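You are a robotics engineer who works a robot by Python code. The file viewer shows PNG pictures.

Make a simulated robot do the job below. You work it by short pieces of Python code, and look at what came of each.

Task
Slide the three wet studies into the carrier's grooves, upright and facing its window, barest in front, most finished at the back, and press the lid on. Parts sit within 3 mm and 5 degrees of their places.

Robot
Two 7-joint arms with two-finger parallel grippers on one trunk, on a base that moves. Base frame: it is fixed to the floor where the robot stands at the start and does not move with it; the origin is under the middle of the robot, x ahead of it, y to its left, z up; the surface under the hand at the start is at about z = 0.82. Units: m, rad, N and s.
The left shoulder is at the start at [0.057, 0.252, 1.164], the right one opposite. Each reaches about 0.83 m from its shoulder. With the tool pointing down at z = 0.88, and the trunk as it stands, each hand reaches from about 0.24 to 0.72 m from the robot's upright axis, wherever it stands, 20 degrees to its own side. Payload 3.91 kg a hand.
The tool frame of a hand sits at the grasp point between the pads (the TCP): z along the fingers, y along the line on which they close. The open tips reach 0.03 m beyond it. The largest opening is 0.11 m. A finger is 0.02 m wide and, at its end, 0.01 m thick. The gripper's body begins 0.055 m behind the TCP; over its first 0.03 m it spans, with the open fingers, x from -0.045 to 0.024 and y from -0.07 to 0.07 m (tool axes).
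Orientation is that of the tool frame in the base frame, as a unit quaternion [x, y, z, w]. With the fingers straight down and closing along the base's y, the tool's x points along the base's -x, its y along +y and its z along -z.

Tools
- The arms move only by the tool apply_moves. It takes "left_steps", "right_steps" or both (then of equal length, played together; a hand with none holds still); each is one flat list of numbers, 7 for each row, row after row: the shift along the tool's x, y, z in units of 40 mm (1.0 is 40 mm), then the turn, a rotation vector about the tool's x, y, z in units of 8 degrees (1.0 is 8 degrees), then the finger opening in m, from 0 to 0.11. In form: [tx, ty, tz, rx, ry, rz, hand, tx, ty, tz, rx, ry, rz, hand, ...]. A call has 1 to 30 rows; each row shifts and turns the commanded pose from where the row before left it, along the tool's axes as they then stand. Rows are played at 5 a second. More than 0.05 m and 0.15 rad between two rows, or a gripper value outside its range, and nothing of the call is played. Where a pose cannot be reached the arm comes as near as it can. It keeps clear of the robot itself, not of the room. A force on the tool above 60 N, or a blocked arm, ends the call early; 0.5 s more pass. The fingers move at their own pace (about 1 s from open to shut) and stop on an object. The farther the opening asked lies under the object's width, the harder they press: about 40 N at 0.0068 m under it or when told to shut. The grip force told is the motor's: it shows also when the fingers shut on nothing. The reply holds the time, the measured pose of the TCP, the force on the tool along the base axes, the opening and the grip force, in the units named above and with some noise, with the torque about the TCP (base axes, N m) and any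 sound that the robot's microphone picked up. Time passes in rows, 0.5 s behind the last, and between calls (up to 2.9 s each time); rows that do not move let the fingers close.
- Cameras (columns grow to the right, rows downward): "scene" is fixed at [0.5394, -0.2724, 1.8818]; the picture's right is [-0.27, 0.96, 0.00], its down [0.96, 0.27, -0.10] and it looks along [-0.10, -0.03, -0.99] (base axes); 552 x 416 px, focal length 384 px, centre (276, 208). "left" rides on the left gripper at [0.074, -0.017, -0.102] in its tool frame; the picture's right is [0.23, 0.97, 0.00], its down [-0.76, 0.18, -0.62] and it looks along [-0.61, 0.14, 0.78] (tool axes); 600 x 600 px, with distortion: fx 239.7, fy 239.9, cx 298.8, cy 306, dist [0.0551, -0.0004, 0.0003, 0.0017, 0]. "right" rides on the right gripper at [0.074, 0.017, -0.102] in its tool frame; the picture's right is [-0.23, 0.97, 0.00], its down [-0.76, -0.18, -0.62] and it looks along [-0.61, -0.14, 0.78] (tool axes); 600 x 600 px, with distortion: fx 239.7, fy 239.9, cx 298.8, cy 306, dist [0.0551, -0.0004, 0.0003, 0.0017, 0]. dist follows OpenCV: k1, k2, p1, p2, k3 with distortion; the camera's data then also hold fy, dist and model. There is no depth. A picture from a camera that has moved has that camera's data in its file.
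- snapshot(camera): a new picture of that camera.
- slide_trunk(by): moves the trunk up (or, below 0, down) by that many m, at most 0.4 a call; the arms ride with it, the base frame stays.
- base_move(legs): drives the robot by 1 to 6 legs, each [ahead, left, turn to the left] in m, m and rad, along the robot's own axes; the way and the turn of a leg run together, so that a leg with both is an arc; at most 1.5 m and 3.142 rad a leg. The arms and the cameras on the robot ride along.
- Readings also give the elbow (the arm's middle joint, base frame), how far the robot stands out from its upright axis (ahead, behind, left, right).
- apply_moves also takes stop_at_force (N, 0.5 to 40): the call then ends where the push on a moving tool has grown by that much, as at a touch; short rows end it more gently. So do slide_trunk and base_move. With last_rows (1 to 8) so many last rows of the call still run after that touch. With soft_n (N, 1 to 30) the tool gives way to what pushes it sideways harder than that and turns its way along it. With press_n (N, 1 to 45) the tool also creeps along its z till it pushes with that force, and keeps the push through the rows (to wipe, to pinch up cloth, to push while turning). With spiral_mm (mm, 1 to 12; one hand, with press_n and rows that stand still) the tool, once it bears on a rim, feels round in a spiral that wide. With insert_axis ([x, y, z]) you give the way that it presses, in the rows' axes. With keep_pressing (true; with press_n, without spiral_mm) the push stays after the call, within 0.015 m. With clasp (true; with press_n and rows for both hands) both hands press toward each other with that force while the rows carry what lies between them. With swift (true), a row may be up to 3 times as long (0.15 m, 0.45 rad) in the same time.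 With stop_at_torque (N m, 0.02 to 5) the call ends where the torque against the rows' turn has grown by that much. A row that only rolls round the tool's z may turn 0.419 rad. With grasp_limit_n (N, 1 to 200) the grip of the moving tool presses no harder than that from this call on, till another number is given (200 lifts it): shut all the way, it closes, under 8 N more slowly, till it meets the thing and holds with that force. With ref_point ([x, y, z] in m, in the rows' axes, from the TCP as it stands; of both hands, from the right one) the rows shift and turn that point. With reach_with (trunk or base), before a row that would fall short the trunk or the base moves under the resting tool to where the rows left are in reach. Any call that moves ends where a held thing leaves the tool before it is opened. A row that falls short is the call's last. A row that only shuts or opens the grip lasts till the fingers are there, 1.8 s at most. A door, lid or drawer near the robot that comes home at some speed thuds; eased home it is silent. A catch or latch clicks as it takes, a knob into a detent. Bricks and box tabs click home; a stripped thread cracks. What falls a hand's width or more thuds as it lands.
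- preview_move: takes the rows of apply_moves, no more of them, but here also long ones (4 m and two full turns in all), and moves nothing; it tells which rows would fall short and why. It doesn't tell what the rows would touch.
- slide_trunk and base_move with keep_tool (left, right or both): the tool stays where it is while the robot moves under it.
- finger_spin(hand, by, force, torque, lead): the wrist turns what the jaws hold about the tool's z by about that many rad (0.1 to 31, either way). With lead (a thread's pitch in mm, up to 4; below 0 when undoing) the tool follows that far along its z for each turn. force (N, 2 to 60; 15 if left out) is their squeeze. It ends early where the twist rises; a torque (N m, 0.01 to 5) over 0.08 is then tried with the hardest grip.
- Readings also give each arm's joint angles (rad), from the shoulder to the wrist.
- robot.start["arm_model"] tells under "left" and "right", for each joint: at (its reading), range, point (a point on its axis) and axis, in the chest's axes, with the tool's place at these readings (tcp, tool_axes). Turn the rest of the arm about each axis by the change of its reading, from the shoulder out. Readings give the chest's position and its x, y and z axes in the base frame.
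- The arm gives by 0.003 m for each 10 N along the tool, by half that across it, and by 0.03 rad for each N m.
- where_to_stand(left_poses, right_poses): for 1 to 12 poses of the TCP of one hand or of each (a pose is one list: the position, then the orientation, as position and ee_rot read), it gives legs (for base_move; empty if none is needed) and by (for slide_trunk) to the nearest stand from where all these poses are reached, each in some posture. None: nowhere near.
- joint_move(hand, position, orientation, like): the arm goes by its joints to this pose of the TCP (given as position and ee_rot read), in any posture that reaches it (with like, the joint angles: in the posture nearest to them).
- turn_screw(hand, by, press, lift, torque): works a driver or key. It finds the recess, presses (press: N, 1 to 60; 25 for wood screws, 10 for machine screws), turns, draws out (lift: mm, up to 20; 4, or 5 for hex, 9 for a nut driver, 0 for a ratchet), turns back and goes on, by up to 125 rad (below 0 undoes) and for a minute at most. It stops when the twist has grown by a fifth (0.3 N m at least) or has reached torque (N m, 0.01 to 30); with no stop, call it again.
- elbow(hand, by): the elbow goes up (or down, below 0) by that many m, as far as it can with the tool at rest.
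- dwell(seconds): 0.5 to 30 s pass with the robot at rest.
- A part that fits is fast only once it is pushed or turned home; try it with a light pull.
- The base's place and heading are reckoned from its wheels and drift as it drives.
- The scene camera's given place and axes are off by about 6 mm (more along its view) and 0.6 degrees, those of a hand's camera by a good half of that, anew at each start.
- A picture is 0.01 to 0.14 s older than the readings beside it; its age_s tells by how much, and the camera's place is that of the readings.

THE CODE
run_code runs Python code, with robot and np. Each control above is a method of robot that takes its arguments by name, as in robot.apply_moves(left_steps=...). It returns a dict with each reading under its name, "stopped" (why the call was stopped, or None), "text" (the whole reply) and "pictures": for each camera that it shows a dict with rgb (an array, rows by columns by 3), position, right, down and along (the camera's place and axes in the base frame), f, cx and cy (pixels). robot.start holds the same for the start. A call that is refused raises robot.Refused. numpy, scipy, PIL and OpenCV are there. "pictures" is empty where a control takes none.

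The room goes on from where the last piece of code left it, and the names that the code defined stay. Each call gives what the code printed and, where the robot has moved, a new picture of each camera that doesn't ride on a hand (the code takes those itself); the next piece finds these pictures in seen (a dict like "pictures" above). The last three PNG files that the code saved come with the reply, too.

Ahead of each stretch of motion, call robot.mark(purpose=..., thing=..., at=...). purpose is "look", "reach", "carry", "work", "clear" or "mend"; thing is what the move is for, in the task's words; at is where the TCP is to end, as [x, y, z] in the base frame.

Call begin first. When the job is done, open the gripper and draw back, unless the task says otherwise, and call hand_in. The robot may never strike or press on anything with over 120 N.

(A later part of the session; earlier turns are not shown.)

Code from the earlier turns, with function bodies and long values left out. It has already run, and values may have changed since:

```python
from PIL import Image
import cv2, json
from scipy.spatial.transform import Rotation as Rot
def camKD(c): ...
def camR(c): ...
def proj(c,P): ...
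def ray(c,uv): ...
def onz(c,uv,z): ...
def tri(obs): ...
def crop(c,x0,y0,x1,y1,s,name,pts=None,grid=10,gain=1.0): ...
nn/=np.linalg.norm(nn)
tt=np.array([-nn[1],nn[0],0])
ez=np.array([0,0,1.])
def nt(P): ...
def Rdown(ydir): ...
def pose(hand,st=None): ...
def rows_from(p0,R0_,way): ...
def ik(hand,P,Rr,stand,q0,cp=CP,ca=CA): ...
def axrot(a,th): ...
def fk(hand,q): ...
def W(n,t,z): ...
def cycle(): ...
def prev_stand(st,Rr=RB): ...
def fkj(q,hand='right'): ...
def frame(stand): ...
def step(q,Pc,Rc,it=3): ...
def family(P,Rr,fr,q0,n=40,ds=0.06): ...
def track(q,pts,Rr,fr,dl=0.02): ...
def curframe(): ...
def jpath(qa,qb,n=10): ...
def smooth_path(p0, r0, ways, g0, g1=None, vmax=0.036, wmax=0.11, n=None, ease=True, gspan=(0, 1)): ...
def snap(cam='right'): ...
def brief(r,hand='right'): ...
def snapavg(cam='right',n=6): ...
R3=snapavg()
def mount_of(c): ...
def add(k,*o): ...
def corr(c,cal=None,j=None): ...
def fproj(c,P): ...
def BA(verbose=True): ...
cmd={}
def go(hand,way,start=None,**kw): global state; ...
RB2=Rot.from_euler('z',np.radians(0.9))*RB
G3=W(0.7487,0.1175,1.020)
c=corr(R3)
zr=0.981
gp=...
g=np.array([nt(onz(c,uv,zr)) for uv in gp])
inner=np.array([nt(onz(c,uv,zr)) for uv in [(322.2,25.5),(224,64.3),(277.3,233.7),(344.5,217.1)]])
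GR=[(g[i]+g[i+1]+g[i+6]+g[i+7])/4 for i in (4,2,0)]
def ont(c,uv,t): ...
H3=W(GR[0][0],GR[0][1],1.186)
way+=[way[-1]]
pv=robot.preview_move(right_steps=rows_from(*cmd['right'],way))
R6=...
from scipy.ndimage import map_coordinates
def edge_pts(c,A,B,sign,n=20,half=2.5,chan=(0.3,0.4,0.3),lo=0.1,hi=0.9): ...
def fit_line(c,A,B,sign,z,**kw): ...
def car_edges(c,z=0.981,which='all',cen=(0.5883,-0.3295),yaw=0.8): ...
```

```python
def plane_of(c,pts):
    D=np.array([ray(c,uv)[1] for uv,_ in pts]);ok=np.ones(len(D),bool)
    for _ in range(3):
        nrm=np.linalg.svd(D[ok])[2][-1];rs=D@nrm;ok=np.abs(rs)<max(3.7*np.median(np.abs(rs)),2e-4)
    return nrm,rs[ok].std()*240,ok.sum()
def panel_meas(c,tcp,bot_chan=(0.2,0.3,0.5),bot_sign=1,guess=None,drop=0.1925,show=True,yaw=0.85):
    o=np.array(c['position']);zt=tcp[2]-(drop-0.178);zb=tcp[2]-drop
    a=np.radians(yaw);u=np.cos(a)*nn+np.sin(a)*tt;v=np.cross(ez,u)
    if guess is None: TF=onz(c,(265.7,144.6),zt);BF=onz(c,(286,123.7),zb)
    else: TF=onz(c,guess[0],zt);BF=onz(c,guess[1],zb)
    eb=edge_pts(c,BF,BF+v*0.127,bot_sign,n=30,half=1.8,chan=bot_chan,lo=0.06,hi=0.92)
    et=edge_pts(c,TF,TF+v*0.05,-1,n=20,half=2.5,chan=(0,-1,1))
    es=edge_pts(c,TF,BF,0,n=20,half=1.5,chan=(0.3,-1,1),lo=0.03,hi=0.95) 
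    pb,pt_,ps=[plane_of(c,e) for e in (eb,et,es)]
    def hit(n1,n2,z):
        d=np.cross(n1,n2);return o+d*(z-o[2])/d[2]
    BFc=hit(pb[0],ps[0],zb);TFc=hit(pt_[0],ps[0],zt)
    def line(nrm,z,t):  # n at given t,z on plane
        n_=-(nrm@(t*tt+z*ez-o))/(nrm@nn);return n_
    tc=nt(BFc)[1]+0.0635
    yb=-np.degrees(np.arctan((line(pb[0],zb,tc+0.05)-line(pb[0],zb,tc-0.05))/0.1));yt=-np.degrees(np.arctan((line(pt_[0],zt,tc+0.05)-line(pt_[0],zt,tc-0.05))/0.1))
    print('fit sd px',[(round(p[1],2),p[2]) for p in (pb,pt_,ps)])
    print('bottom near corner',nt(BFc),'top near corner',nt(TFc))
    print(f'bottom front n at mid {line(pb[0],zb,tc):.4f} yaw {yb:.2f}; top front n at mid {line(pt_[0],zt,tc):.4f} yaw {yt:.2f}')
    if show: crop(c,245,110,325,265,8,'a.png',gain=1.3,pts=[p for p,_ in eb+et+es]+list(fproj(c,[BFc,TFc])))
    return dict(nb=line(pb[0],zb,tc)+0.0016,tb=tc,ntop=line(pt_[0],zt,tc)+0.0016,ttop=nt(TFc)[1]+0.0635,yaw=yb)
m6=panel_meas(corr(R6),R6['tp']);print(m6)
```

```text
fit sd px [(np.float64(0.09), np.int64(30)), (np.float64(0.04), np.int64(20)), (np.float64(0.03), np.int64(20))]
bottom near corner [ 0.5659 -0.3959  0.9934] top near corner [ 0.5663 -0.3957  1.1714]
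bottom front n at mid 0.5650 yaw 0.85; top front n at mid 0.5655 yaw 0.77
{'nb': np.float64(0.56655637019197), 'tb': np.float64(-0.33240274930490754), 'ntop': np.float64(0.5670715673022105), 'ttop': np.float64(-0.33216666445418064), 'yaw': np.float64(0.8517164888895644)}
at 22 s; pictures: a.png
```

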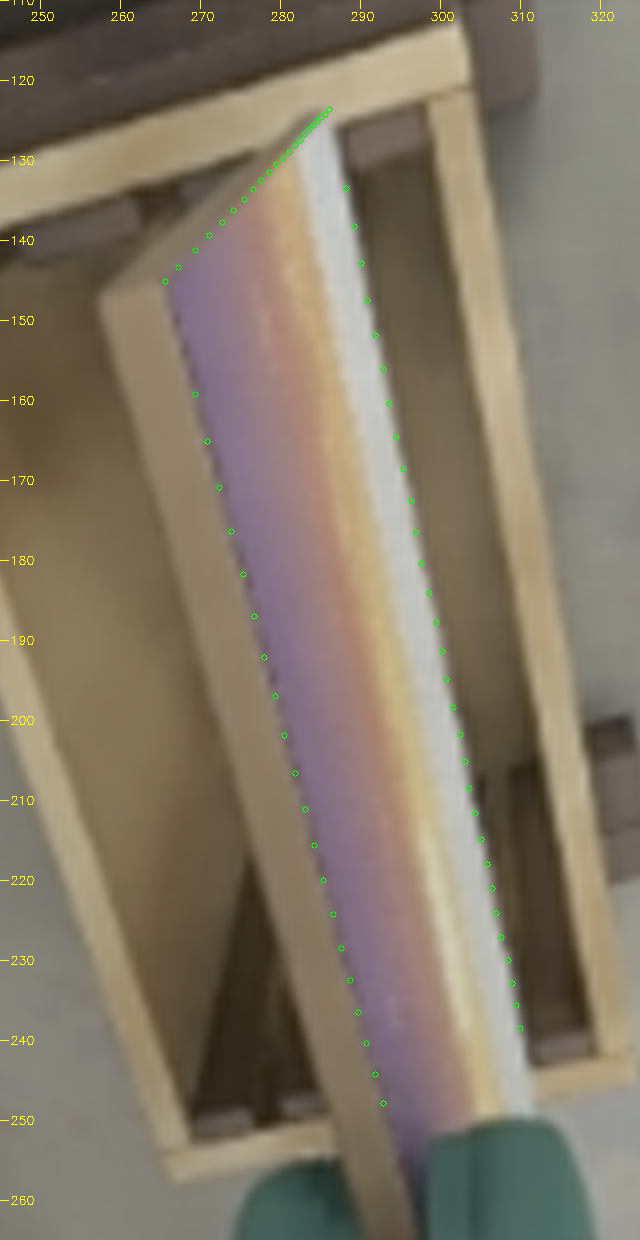

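```python
P=cmd['right'][0]+W(0.0012,0.0026,-0.009)
way=smooth_path(*cmd['right'],dict(p=[P]),0.0,n=2);way+=[way[-1]]
r=go('right',way)
def check(groove,**kw):
    c=snapavg(n=5);c.update(kind='r',after=1);cc=corr(c)
    import io,contextlib
    with contextlib.redirect_stdout(io.StringIO()): e=car_edges(cc)
    ns=[e['front_out'][0]+0.0420,e['front_in'][0]+0.0360,e['back_in'][0]-0.0360,e['back_out'][0]-0.0420]
    ts=[e['right_out'][0]+0.0701,e['right_in'][0]+0.06425]
    print('carrier n',np.round(ns,4),'t',np.round(ts,4),'yaws',[round(e[k][1],2) for k in ('front_out','front_in','back_in','back_out','right_out')])
    cn=np.median(ns);ct=np.median(ts);off=(-0.0217,0,0.0217)[groove]
    gn,gt=cn+off,ct+off*np.tan(np.radians(0.82))
    m=panel_meas(cc,c['tp'],**kw)
    print(f"need dn {1000*(gn-m['nb']):.2f} dt {1000*(gt-m['tb']):.2f} mm; top dn {1000*(gn-m['ntop']):.2f} dt {1000*(gt-m['ttop']):.2f}; mount",mount_of(c)[0])
    return c,gn-m['nb'],gt-m['tb']
R7,dn,dt=check(0)
crop(R7,250,105,315,160,16,'b.png',gain=1.4,grid=5)
```

```text
t 23.0 pos nt [ 0.5691 -0.3266  1.1776] rot err B(deg,tool) [ 0.06 -0.09 -0.81] F nt [ 0.3  0.6 -0.3] T nt [-0.02 -0.01 -0.01] w 0.0031 40.4 q [2.248, 1.415, -1.831, 1.738, 1.696, -1.815, -1.147] chest [0.1715, 0.0794, 1.2586] stopped None
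["right joints allow a turn about the tool's z of: [4.014, -1.745]", 'stops so far: 1']
carrier n [0.5886 0.5885 0.589  0.5889] t [-0.3305 -0.3305] yaws [np.float64(0.72), np.float64(0.63), np.float64(0.83), np.float64(0.8), np.float64(0.82)]
fit sd px [(np.float64(0.08), np.int64(30)), (np.float64(0.05), np.int64(19)), (np.float64(0.11), np.int64(18))]
bottom near corner [ 0.5668 -0.3939  0.9851] top near corner [ 0.567  -0.3936  1.1631]
bottom front n at mid 0.5658 yaw 0.87; top front n at mid 0.5661 yaw 0.81
need dn -0.38 dt -0.44 mm; top dn -0.70 dt -0.74; mount [ 0.0759  0.0189 -0.1028]
at 23 s; pictures: scene, a.png, b.png
```

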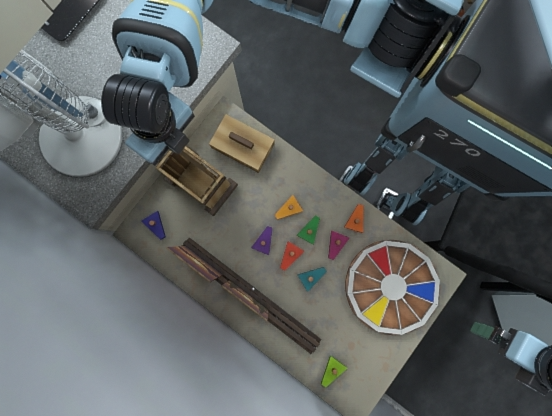

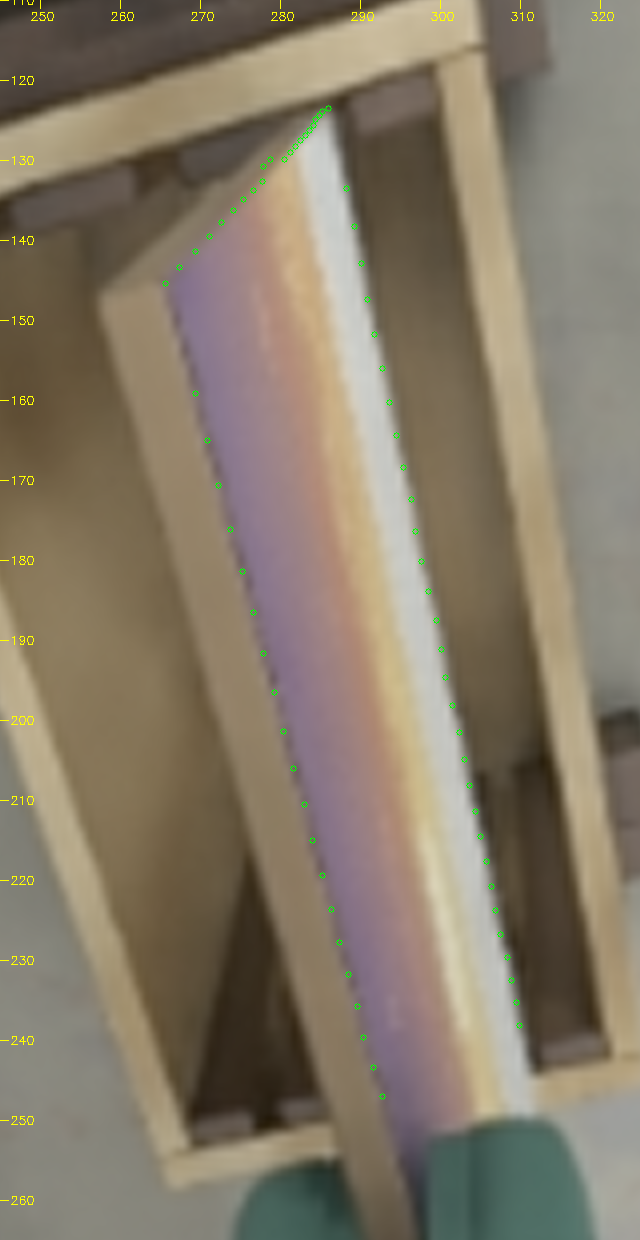

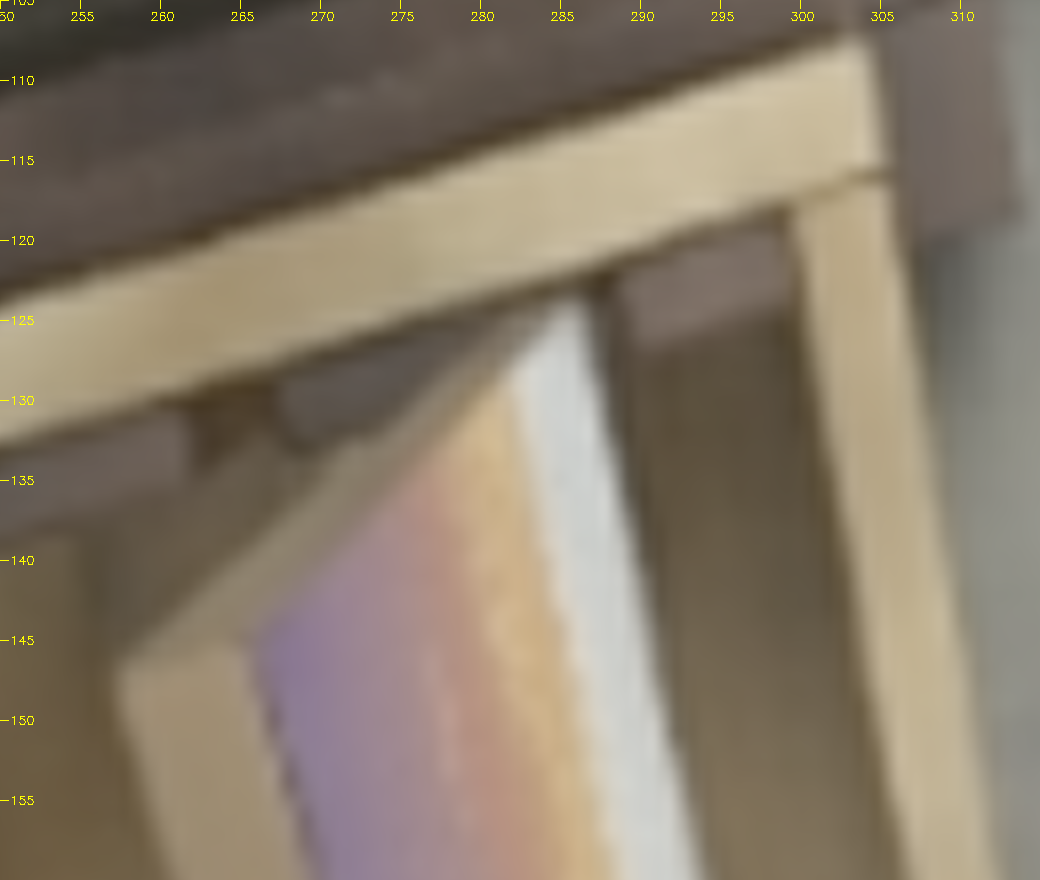

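```python
robot.mark(purpose='carry',thing='barest study',at=list(W(0.5675,-0.3277,1.02)))
P0=cmd['right'][0]+W(dn,dt,0)
zs=[1.175,1.171,1.166,1.155]+list(np.arange(1.135,1.03,-0.02))+[1.027,1.023,1.020,1.018]
way=[(np.array([P0[0],P0[1],z]),RB2,0.0) for z in zs]
r=go('right',way,stop_at_force=5)
R8=snapavg();R8.update(kind='r',after=1)
Image.fromarray(R8['rgb'].astype(np.uint8)).resize((1200,1200),Image.LANCZOS).save('a.png')
```

```text
t 30.2 pos nt [ 0.5682 -0.3266  1.0182] rot err B(deg,tool) [ 0.06 -0.09 -0.81] F nt [-0.   0.3  0.3] T nt [0.01 0.01 0.  ] w 0.0031 40.8 q [1.932, 1.457, -1.943, 1.791, 1.56, -1.408, -1.147] chest [0.1714, 0.0794, 1.2586] stopped None
["right joints allow a turn about the tool's z of: [4.014, -1.745]", 'stops so far: 1']
at 30 s; pictures: scene, a.png
```

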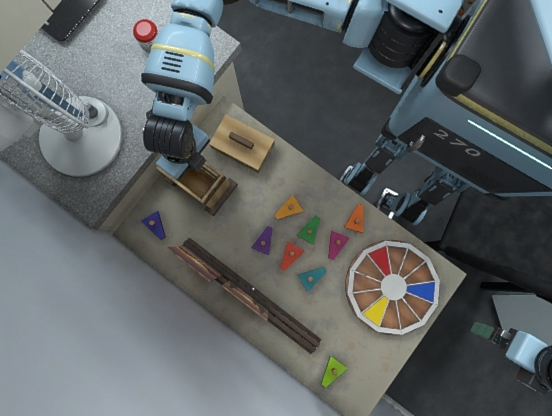

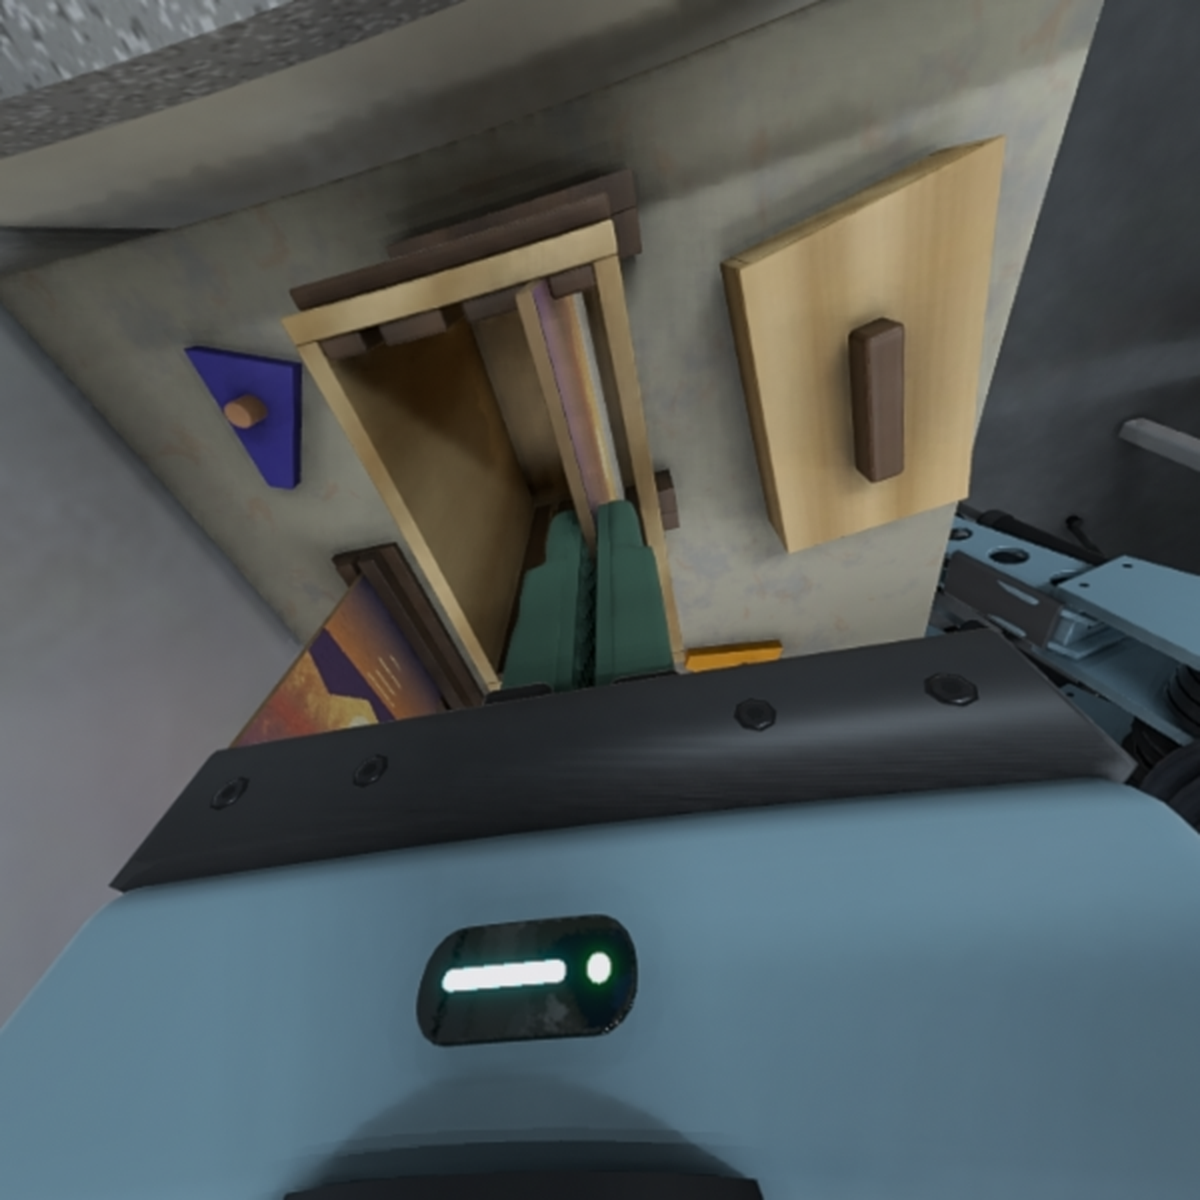

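```python
P0=cmd['right'][0]
way=[(np.array([P0[0],P0[1],z]),RB2,0.0) for z in (1.0168,1.0156,1.0144,1.0132)]
r=go('right',way,stop_at_force=3)
```

```text
t 31.3 pos nt [ 0.5682 -0.3265  1.0181] rot err B(deg,tool) [ 0.06 -0.09 -0.81] F nt [-0.3 -0.   0.1] T nt [ 0.05  0.02 -0.02] w 0.0031 39.9 q [1.93, 1.457, -1.941, 1.791, 1.56, -1.408, -1.147] chest [0.1714, 0.0794, 1.2585] stopped stopped in row 3 (right hand): the force on the tool changed by as much as was asked; the commanded pose now lies on the row's line, as far along as the tool got
["right joints allow a turn about the tool's z of: [4.014, -1.745]", 'stops so far: 1', "stopped in row 3 (right hand): the force on the tool changed by as much as was asked; the commanded pose now lies on the row's line, as far along as the tool got"]
at 31 s; pictures: scene
```

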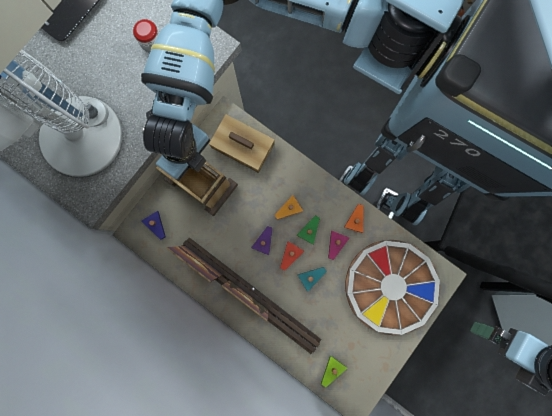

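```python
cmd['right']=(np.array([P0[0],P0[1],1.018]),RB2)
def release_to(G,thing,gopen=0.012,gend=0.026,zup=1.064):
    P,Q=cmd['right']
    robot.mark(purpose='clear',thing=thing,at=[float(P[0]),float(P[1]),zup])
    way=[(P,Q,gopen)]
    w2=smooth_path(P,Q,dict(p=[np.r_[P[:2],zup+0.008],np.r_[G[:2],zup+0.008],G],rad=0.028),gopen,gend,vmax=0.03,gspan=(0.25,0.6))
    return way,w2
G1=W(0.7527,-0.1895,1.020)
w0,w2=release_to(G1,'barest study')
for P,Q,g_ in w0+w2: print(nt(P),round(g_,3))
print(robot.preview_move(right_steps=rows_from(*cmd['right'],w0+w2))['text'])
```

```text
[ 0.5674 -0.3277  1.018 ] 0.012
[ 0.5674 -0.3277  1.0295] 0.012
[ 0.5679 -0.3273  1.0523] 0.012
[ 0.583  -0.3161  1.0712] 0.012
[ 0.6059 -0.299   1.072 ] 0.014
[ 0.6289 -0.2819  1.072 ] 0.017
[ 0.6518 -0.2647  1.072 ] 0.021
[ 0.6748 -0.2476  1.072 ] 0.024
[ 0.6978 -0.2305  1.072 ] 0.026
[ 0.7208 -0.2133  1.072 ] 0.026
[ 0.7433 -0.1965  1.0687] 0.026
[ 0.7527 -0.1895  1.0444] 0.026
[ 0.7527 -0.1895  1.0272] 0.026
[ 0.7527 -0.1895  1.02  ] 0.026
every row is in reach
at 31 s; pictures: scene
```

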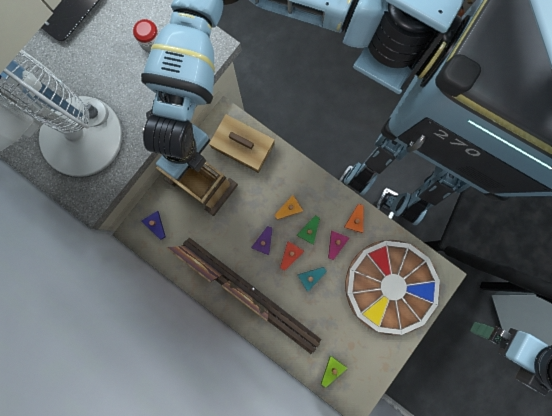

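```python
def release(thing,gopen=0.012):
    P,Q=cmd['right'];T=np.r_[P[:2],1.05]
    robot.mark(purpose='clear',thing=thing,at=list(map(float,T)))
    return go('right',[(P,Q,gopen)]+smooth_path(P,Q,dict(p=[T]),gopen,n=2))
def approach(G,thing,gend=0.026):
    P,Q=cmd['right']
    robot.mark(purpose='reach',thing=thing,at=list(map(float,G)))
    T=np.r_[G[:2],1.052];mid=(P+T)/2+ez*0.025
    way=smooth_path(P,Q,dict(p=[mid,T],rad=0.2),0.012,gend,vmax=0.034,gspan=(0.2,0.8))
    pv=robot.preview_move(right_steps=rows_from(P,Q,way))['text'];print(pv);assert pv.startswith('every')
    return go('right',way)
release('barest study')
R9=snapavg(n=3);R9.update(kind='r',after=1)
approach(G1,'study with hills')
R10=snapavg();R10.update(kind='r',after=1)
crop(R9,130,80,480,380,3,'a.png',gain=1.3,grid=20)
crop(R10,220,100,370,350,5,'b.png',gain=1.3)
```

```text
t 32.5 pos nt [ 0.568  -0.3266  1.0506] rot err B(deg,tool) [ 0.16 -0.03 -0.81] F nt [-0.9 -0.1 -0.3] T nt [ 0.04 -0.    0.01] w 0.0124 0.1 q [1.969, 1.464, -1.885, 1.798, 1.583, -1.499, -1.147] chest [0.1714, 0.0795, 1.2586] stopped None
["right joints allow a turn about the tool's z of: [4.014, -1.745]", 'stops so far: 1']
every row is in reach
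t 34.9 pos nt [ 0.7515 -0.1875  1.0508] rot err B(deg,tool) [-0.09 -0.06 -0.81] F nt [-0.4 -0.1 -0.8] T nt [0.01 0.01 0.02] w 0.0259 0.0 q [1.84, 0.75, -1.847, 1.089, 1.742, -1.438, -1.159] chest [0.172, 0.0792, 1.258] stopped None
["right joints allow a turn about the tool's z of: [4.189, -1.745]", 'stops so far: 1']
at 35 s; pictures: scene, a.png, b.png
```

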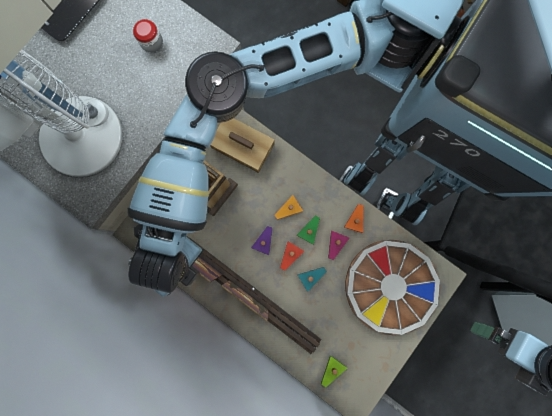

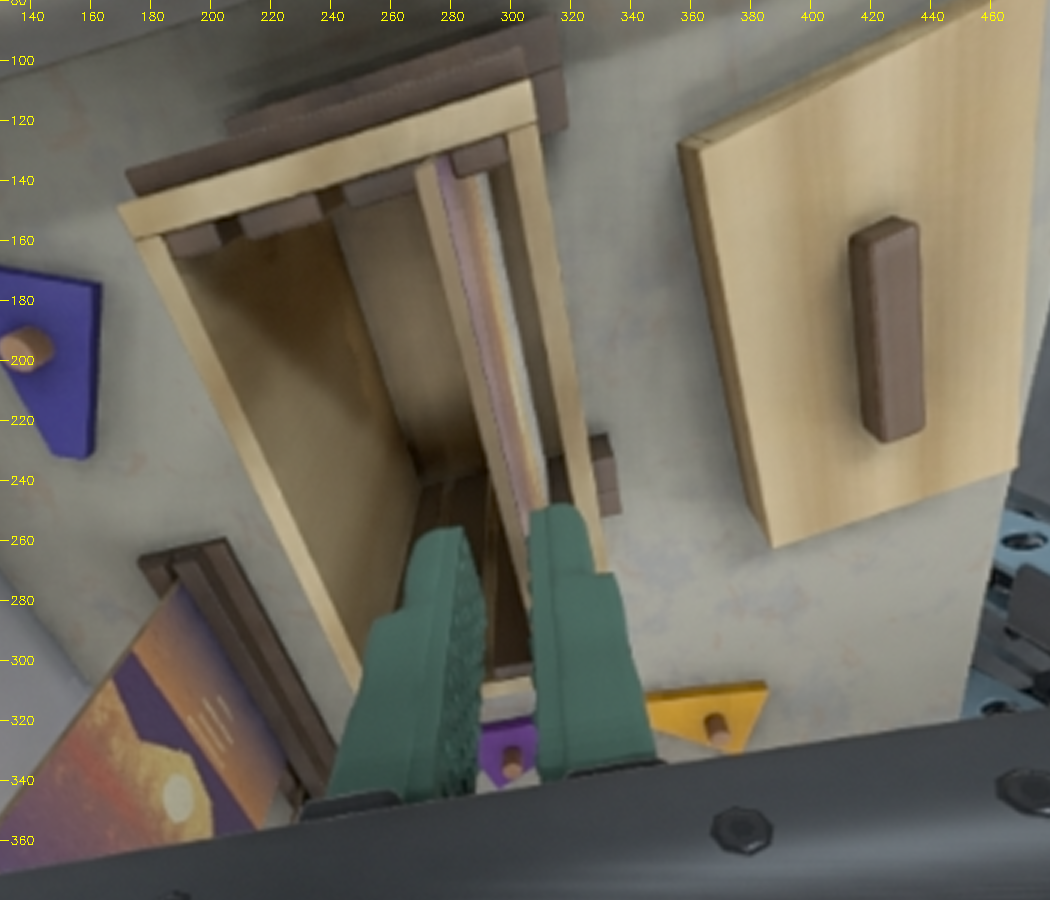

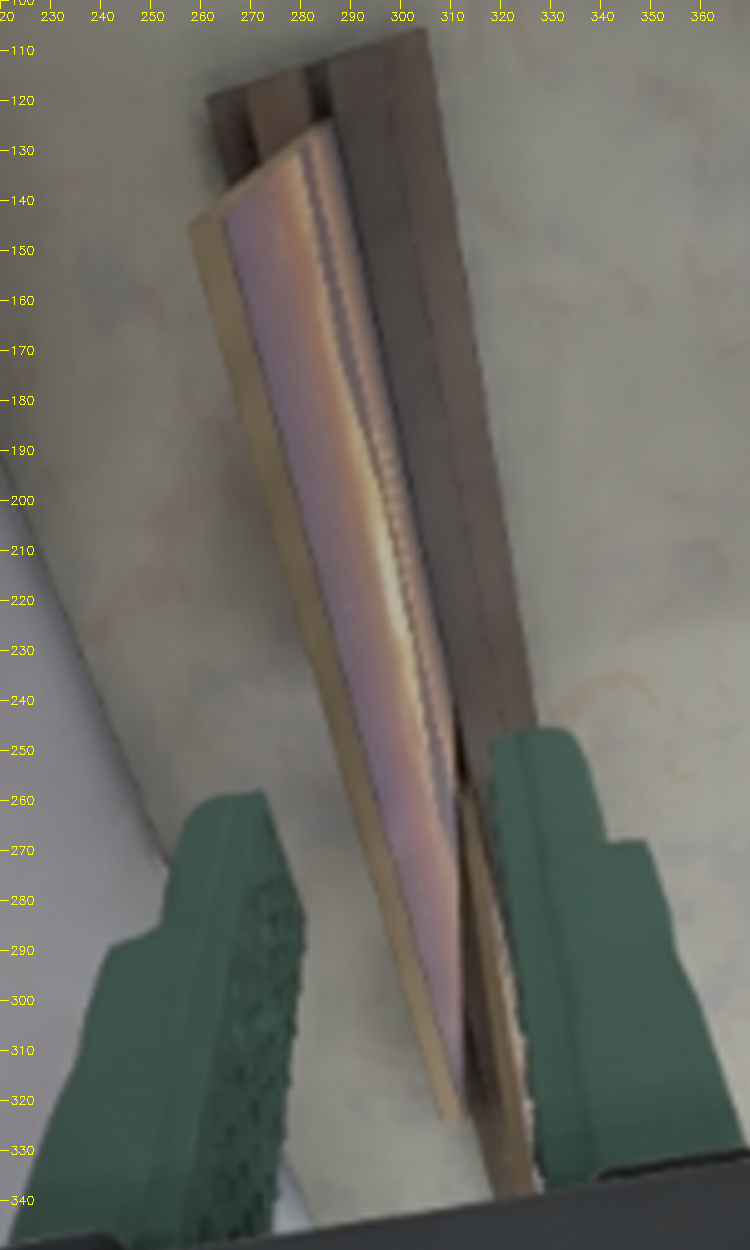

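```python
def rel(c,uv,z):
    """point on height z, relative to the TCP (nt axes), free of reading noise"""
    cc=corr(c);Q=Rot.from_quat(c['tq']).as_matrix();tcp=c['position']-Q@np.array([0.0745,0.017,-0.1018])
    return nt(onz(cc,uv,z)-tcp),nt(tcp)
for uv in [(257.8,145.2),(264.6,143.2),(308.2,324.2),(312.8,323.2)]: print(rel(R10,uv,1.006))
for uv in [(280.6,113.6),(285.6,112.4),(286.6,123.6)]: print('slot',rel(R10,uv,0.846))
print('ref: held centre rel TCP', m6['ntop']-rel(R6,(265,145),1.17)[1][0], m6['ttop']-rel(R6,(265,145),1.17)[1][1])
Q=Rot.from_quat(R10['tq']).as_matrix();cc=corr(R10)
for uv in [(341,268),(349.5,268),(362,310),(370,330)]:
    o,d=ray(cc,uv);o=Q.T@(o-R10['position'])+np.array([0.0745,0.017,-0.1018]);d=Q.T@d;print('finger',o+d*(0.0105-o[0])/d[0])
```

```text
(array([ 0.0076, -0.0642, -0.0461]), array([ 0.7515, -0.1874,  1.0521]))
(array([ 0.0039, -0.0642, -0.0461]), array([ 0.7515, -0.1874,  1.0521]))
(array([ 0.0061,  0.0636, -0.0461]), array([ 0.7515, -0.1874,  1.0521]))
(array([ 0.0021,  0.0633, -0.0461]), array([ 0.7515, -0.1874,  1.0521]))
slot (array([ 0.0027, -0.0735, -0.2061]), array([ 0.7515, -0.1874,  1.0521]))
slot (array([-0.0023, -0.0733, -0.2061]), array([ 0.7515, -0.1874,  1.0521]))
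slot (array([-0.0012, -0.0649, -0.2061]), array([ 0.7515, -0.1874,  1.0521]))
ref: held centre rel TCP 0.00018671262811742473 -0.0022163816110475354
finger [0.0105 0.0237 0.0016]
finger [ 0.0105  0.0275 -0.    ]
finger [ 0.0105  0.0271 -0.0319]
finger [ 0.0105  0.0276 -0.0429]
at 35 s; pictures: none, as the robot has not moved
```

```python
G1=W(0.7514,-0.1883,1.020)
robot.mark(purpose='reach',thing='study with hills',at=list(map(float,G1)))
way=smooth_path(*cmd['right'],dict(p=[G1]),0.026,0.022,n=3)+[(G1,RB2,0.0)]
r=go('right',way)
R11=snapavg();R11.update(kind='r',after=1)
crop(R11,220,90,350,290,6,'a.png',gain=1.4)
```

```text
t 36.4 pos nt [ 0.7521 -0.1876  1.0196] rot err B(deg,tool) [-0.19 -0.13 -0.81] F nt [ 0.5 -0.2  0.7] T nt [ 0.01 -0.01  0.02] w 0.0033 40.0 q [1.78, 0.742, -1.841, 1.077, 1.723, -1.389, -1.161] chest [0.1706, 0.0787, 1.2583] stopped None
["right joints allow a turn about the tool's z of: [4.189, -1.745]", 'stops so far: 1']
at 36 s; pictures: scene, a.png
```

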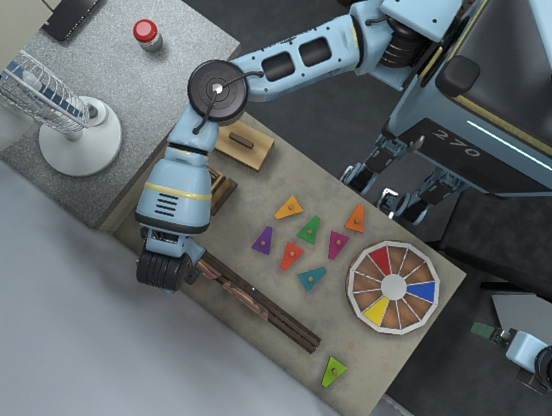

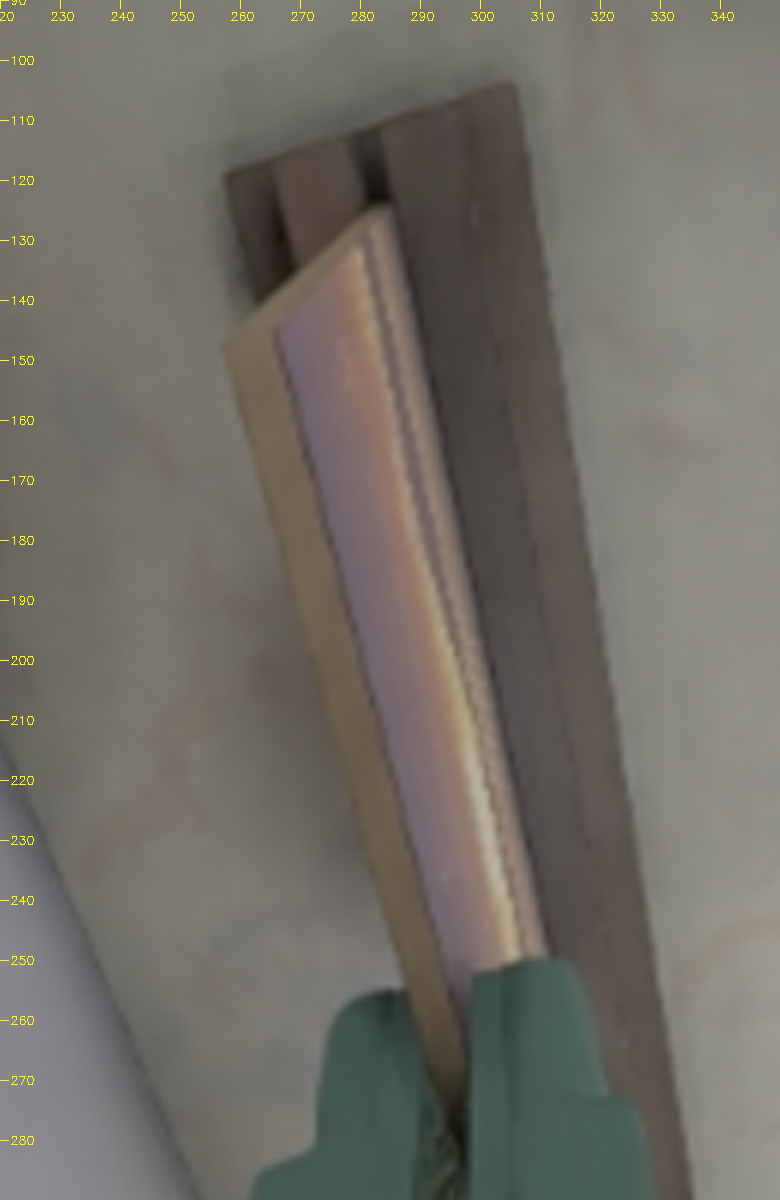

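```python
H1=W(0.5891,-0.3274,1.1785)
robot.mark(purpose='carry',thing='study with hills',at=list(map(float,W(0.5891,-0.3274,1.018))))
way=smooth_path(*cmd['right'],dict(p=[G1+ez*0.10,W(0.70,-0.235,1.19),W(0.625,-0.297,1.191),H1],rad=[0.05,0.04,0.03]),0.0,vmax=0.032)
way+=[way[-1]]
for P,Q,g_ in way: print(nt(P))
pv=robot.preview_move(right_steps=rows_from(*cmd['right'],way));print(pv['text'])
if pv['text'].startswith('every'):
    r=go('right',way)
    R12=snapavg();R12.update(kind='r',after=1)
    crop(R12,210,90,340,270,7,'b.png',gain=1.6)
```

```text
[ 0.7514 -0.1883  1.0321]
[ 0.7514 -0.1883  1.0564]
[ 0.7506 -0.189   1.0867]
[ 0.745  -0.1941  1.116 ]
[ 0.7339 -0.2042  1.1423]
[ 0.7186 -0.2181  1.1645]
[ 0.6999 -0.2345  1.1816]
[ 0.6777 -0.2534  1.1897]
[ 0.6544 -0.2727  1.1906]
[ 0.631  -0.2921  1.1899]
[ 0.6081 -0.3113  1.1851]
[ 0.5947 -0.3227  1.1804]
[ 0.5891 -0.3274  1.1785]
[ 0.5891 -0.3274  1.1785]
every row is in reach
t 39.3 pos nt [ 0.5889 -0.3269  1.1775] rot err B(deg,tool) [-0.03 -0.16 -0.97] F nt [ 0.1  0.3 -1.3] T nt [-0.    0.01 -0.02] w 0.0033 40.5 q [2.218, 1.36, -1.813, 1.662, 1.696, -1.803, -1.171] chest [0.1708, 0.0785, 1.2579] stopped None
["right joints allow a turn about the tool's z of: [4.189, -1.745]", 'stops so far: 1']
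at 39 s; pictures: scene, b.png
```

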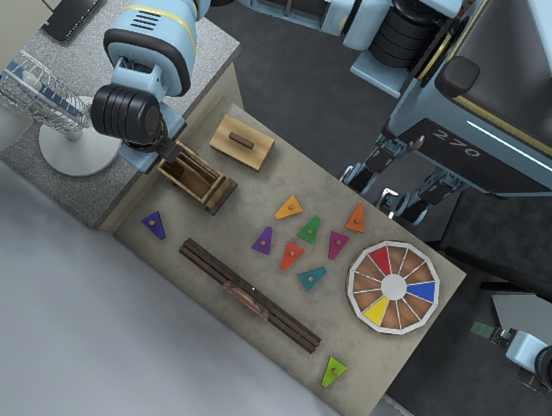

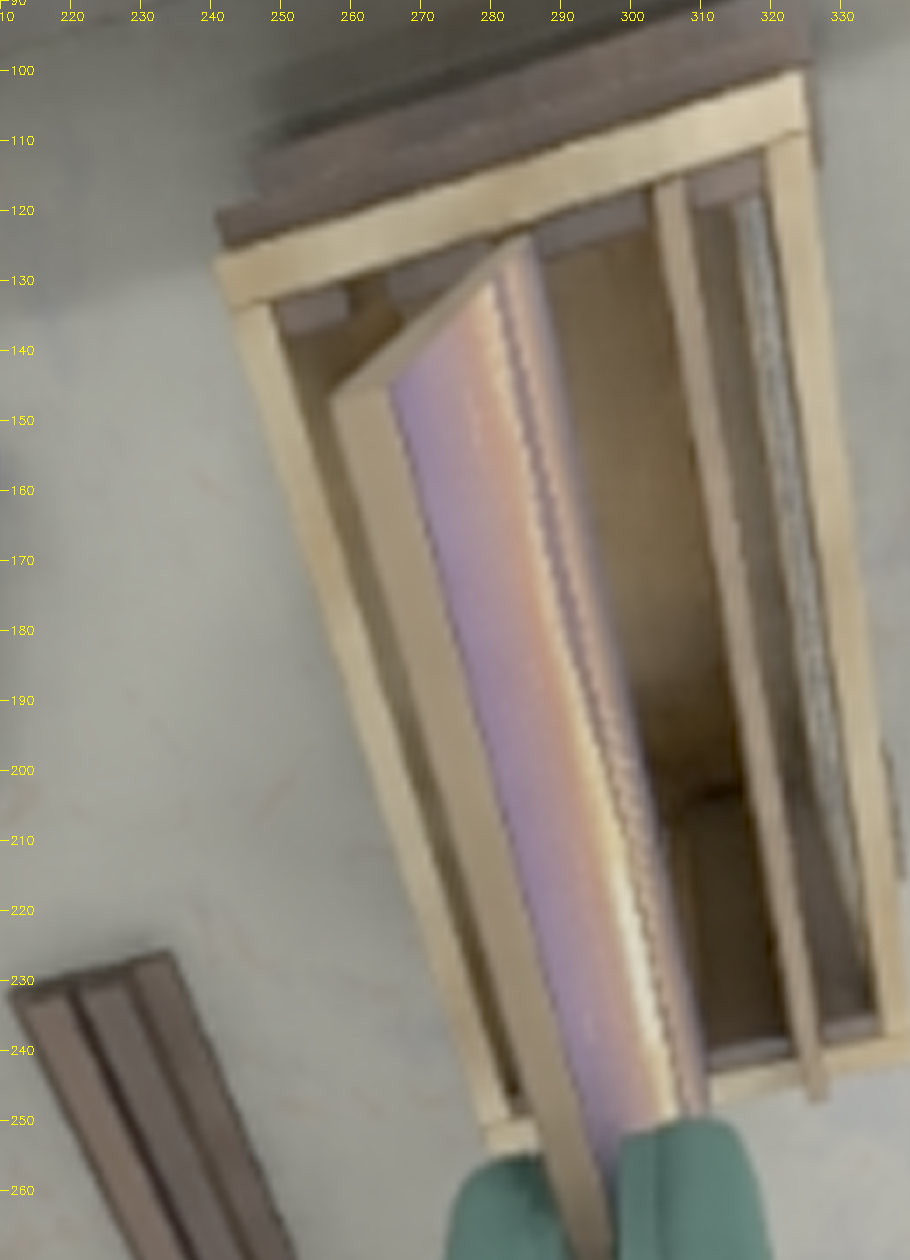

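```python
R12,dn,dt=check(1,bot_chan=(0,0,1),drop=0.192)
crop(R12,250,105,315,160,16,'b.png',gain=1.6,grid=5)
crop(R12,270,205,335,260,16,'c.png',gain=1.8,grid=5)
```

```text
carrier n [0.5879 0.5876 0.5883 0.5882] t [-0.3292 -0.3292] yaws [np.float64(1.01), np.float64(0.97), np.float64(0.99), np.float64(1.01), np.float64(1.09)]
fit sd px [(np.float64(0.12), np.int64(27)), (np.float64(0.05), np.int64(20)), (np.float64(0.3), np.int64(20))]
bottom near corner [ 0.5863 -0.3921  0.9855] top near corner [ 0.5867 -0.3918  1.1635]
bottom front n at mid 0.5851 yaw 1.05; top front n at mid 0.5858 yaw 0.80
need dn 1.37 dt -0.59 mm; top dn 0.64 dt -0.94; mount [ 0.0742  0.0191 -0.104 ]
at 39 s; pictures: a.png, b.png, c.png
```

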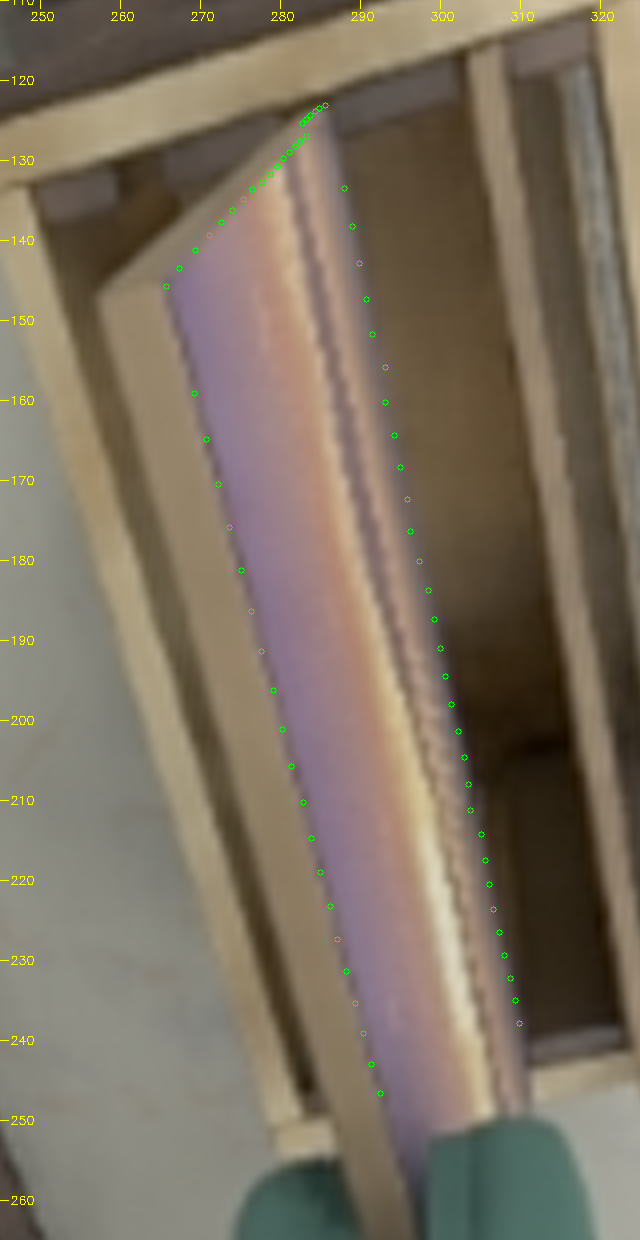

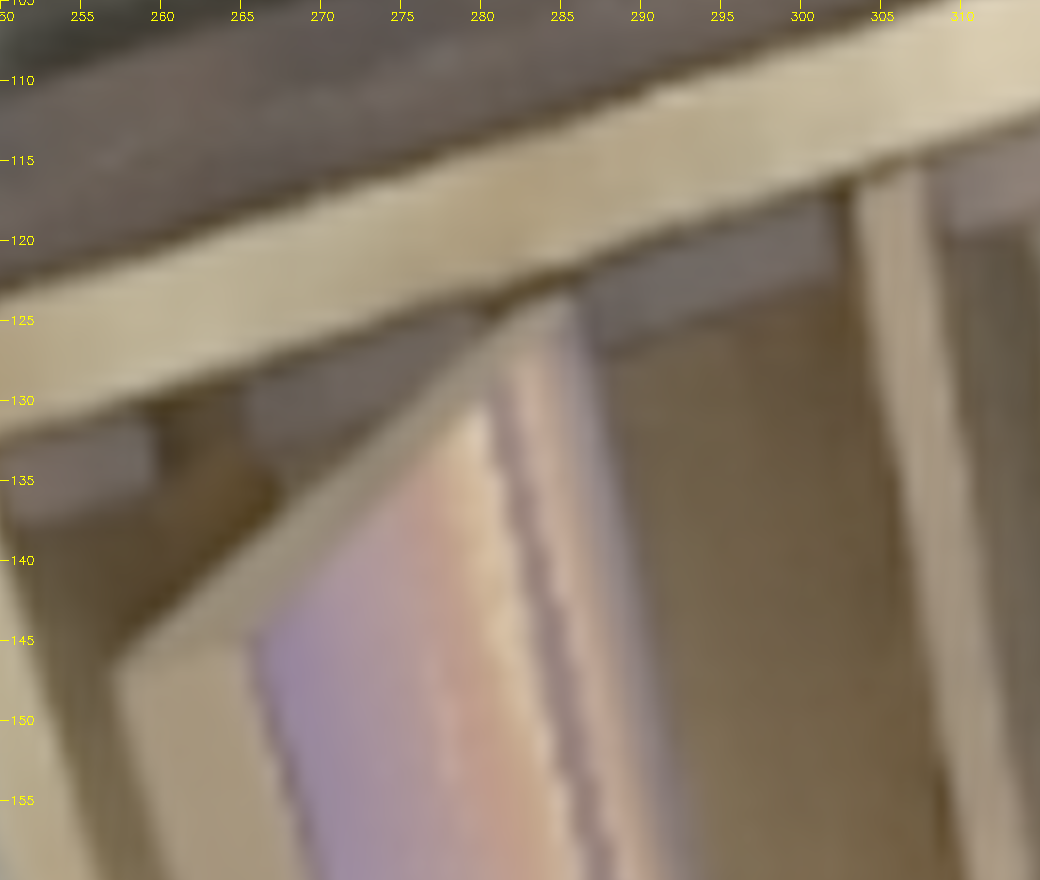

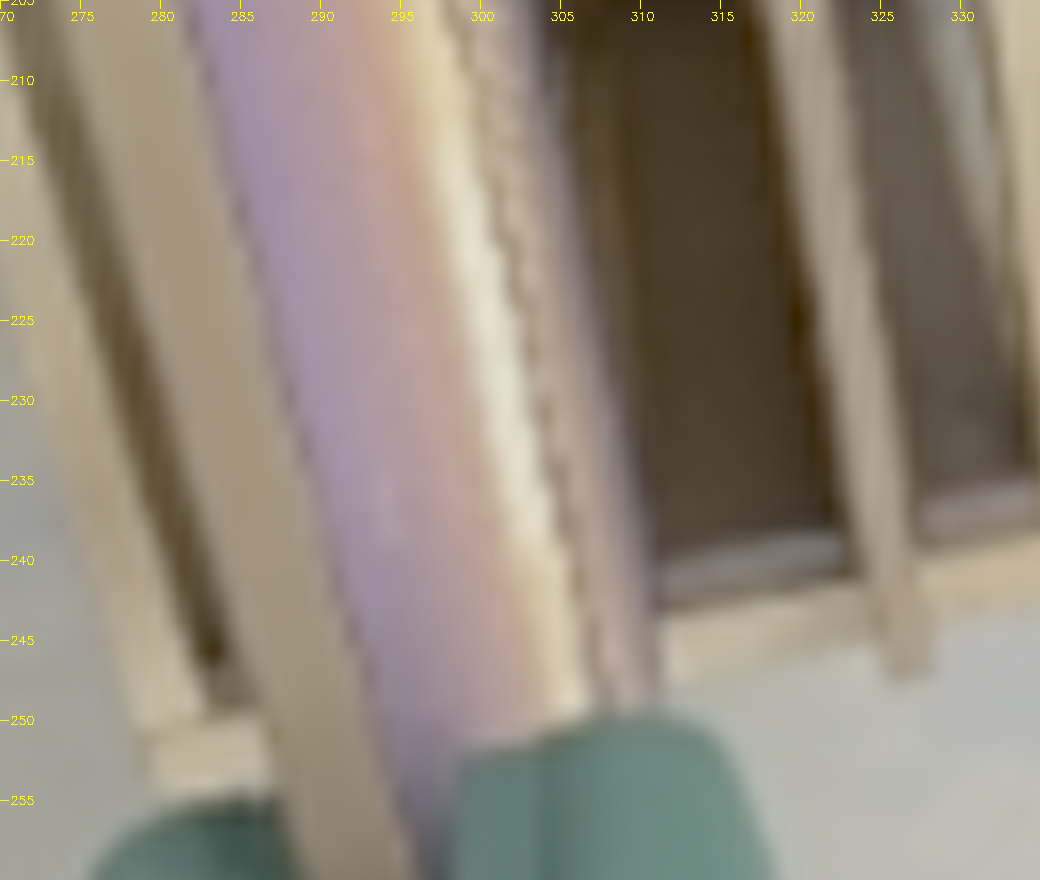

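```python
P=cmd['right'][0]+W(dn,dt,-0.002)
r=go('right',[(P,RB2,0.0)])
R13,dn,dt=check(1,bot_chan=(0,0,1),drop=0.192)
def insert(dn,dt):
    P0=cmd['right'][0]+W(dn,dt,0)
    zs=[1.174,1.170,1.165,1.154]+list(np.arange(1.135,1.03,-0.02))+[1.027,1.022,1.0195,1.018,1.0168,1.0156,1.0144]
    r=go('right',[(np.array([P0[0],P0[1],z]),RB2,0.0) for z in zs],stop_at_force=4)
    if r['stopped']: cmd['right']=(np.r_[P0[:2],r['right_position'][2]],RB2)
    return r
if abs(dn)<0.0009 and abs(dt)<0.0006:
    r=insert(dn*0.7,dt*0.7)
    R14=snapavg();R14.update(kind='r',after=1)
    crop(R14,130,80,480,380,3,'b.png',gain=1.3,grid=20)
```

```text
t 39.9 pos nt [ 0.5896 -0.3267  1.1761] rot err B(deg,tool) [-0.19 -0.13 -0.81] F nt [-0.  -0.2  0. ] T nt [-0.03  0.01 -0.03] w 0.0033 39.7 q [2.215, 1.36, -1.813, 1.656, 1.695, -1.799, -1.176] chest [0.1709, 0.0785, 1.2579] stopped None
["right joints allow a turn about the tool's z of: [4.189, -1.745]", 'stops so far: 1']
carrier n [0.5896 0.5896 0.5898 0.5896] t [-0.3295 -0.3295] yaws [np.float64(0.8), np.float64(0.84), np.float64(0.9), np.float64(0.85), np.float64(0.87)]
fit sd px [(np.float64(0.15), np.int64(30)), (np.float64(0.05), np.int64(20)), (np.float64(0.26), np.int64(20))]
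bottom near corner [ 0.589  -0.3933  0.9841] top near corner [ 0.5895 -0.3931  1.1621]
bottom front n at mid 0.5880 yaw 0.95; top front n at mid 0.5887 yaw 0.72
need dn 0.03 dt 0.26 mm; top dn -0.65 dt 0.11; mount [ 0.0756  0.0169 -0.102 ]
t 47.8 pos nt [ 0.5885 -0.3283  1.0176] rot err B(deg,tool) [ 0.    0.   -0.88] F nt [-0.1 -0.7  0.1] T nt [0.04 0.04 0.01] w 0.0033 40.2 q [1.939, 1.391, -1.963, 1.705, 1.585, -1.391, -1.169] chest [0.1715, 0.0801, 1.2578] stopped stopped in row 17 (right hand): the force on the tool changed by as much as was asked; the commanded pose now lies on the row's line, as far along as the tool got
["right joints allow a turn about the tool's z of: [4.014, -1.745]", 'stops so far: 1', "stopped in row 17 (right hand): the force on the tool changed by as much as was asked; the commanded pose now lies on the row's line, as far along as the tool got"]
at 48 s; pictures: scene, a.png, b.png
```

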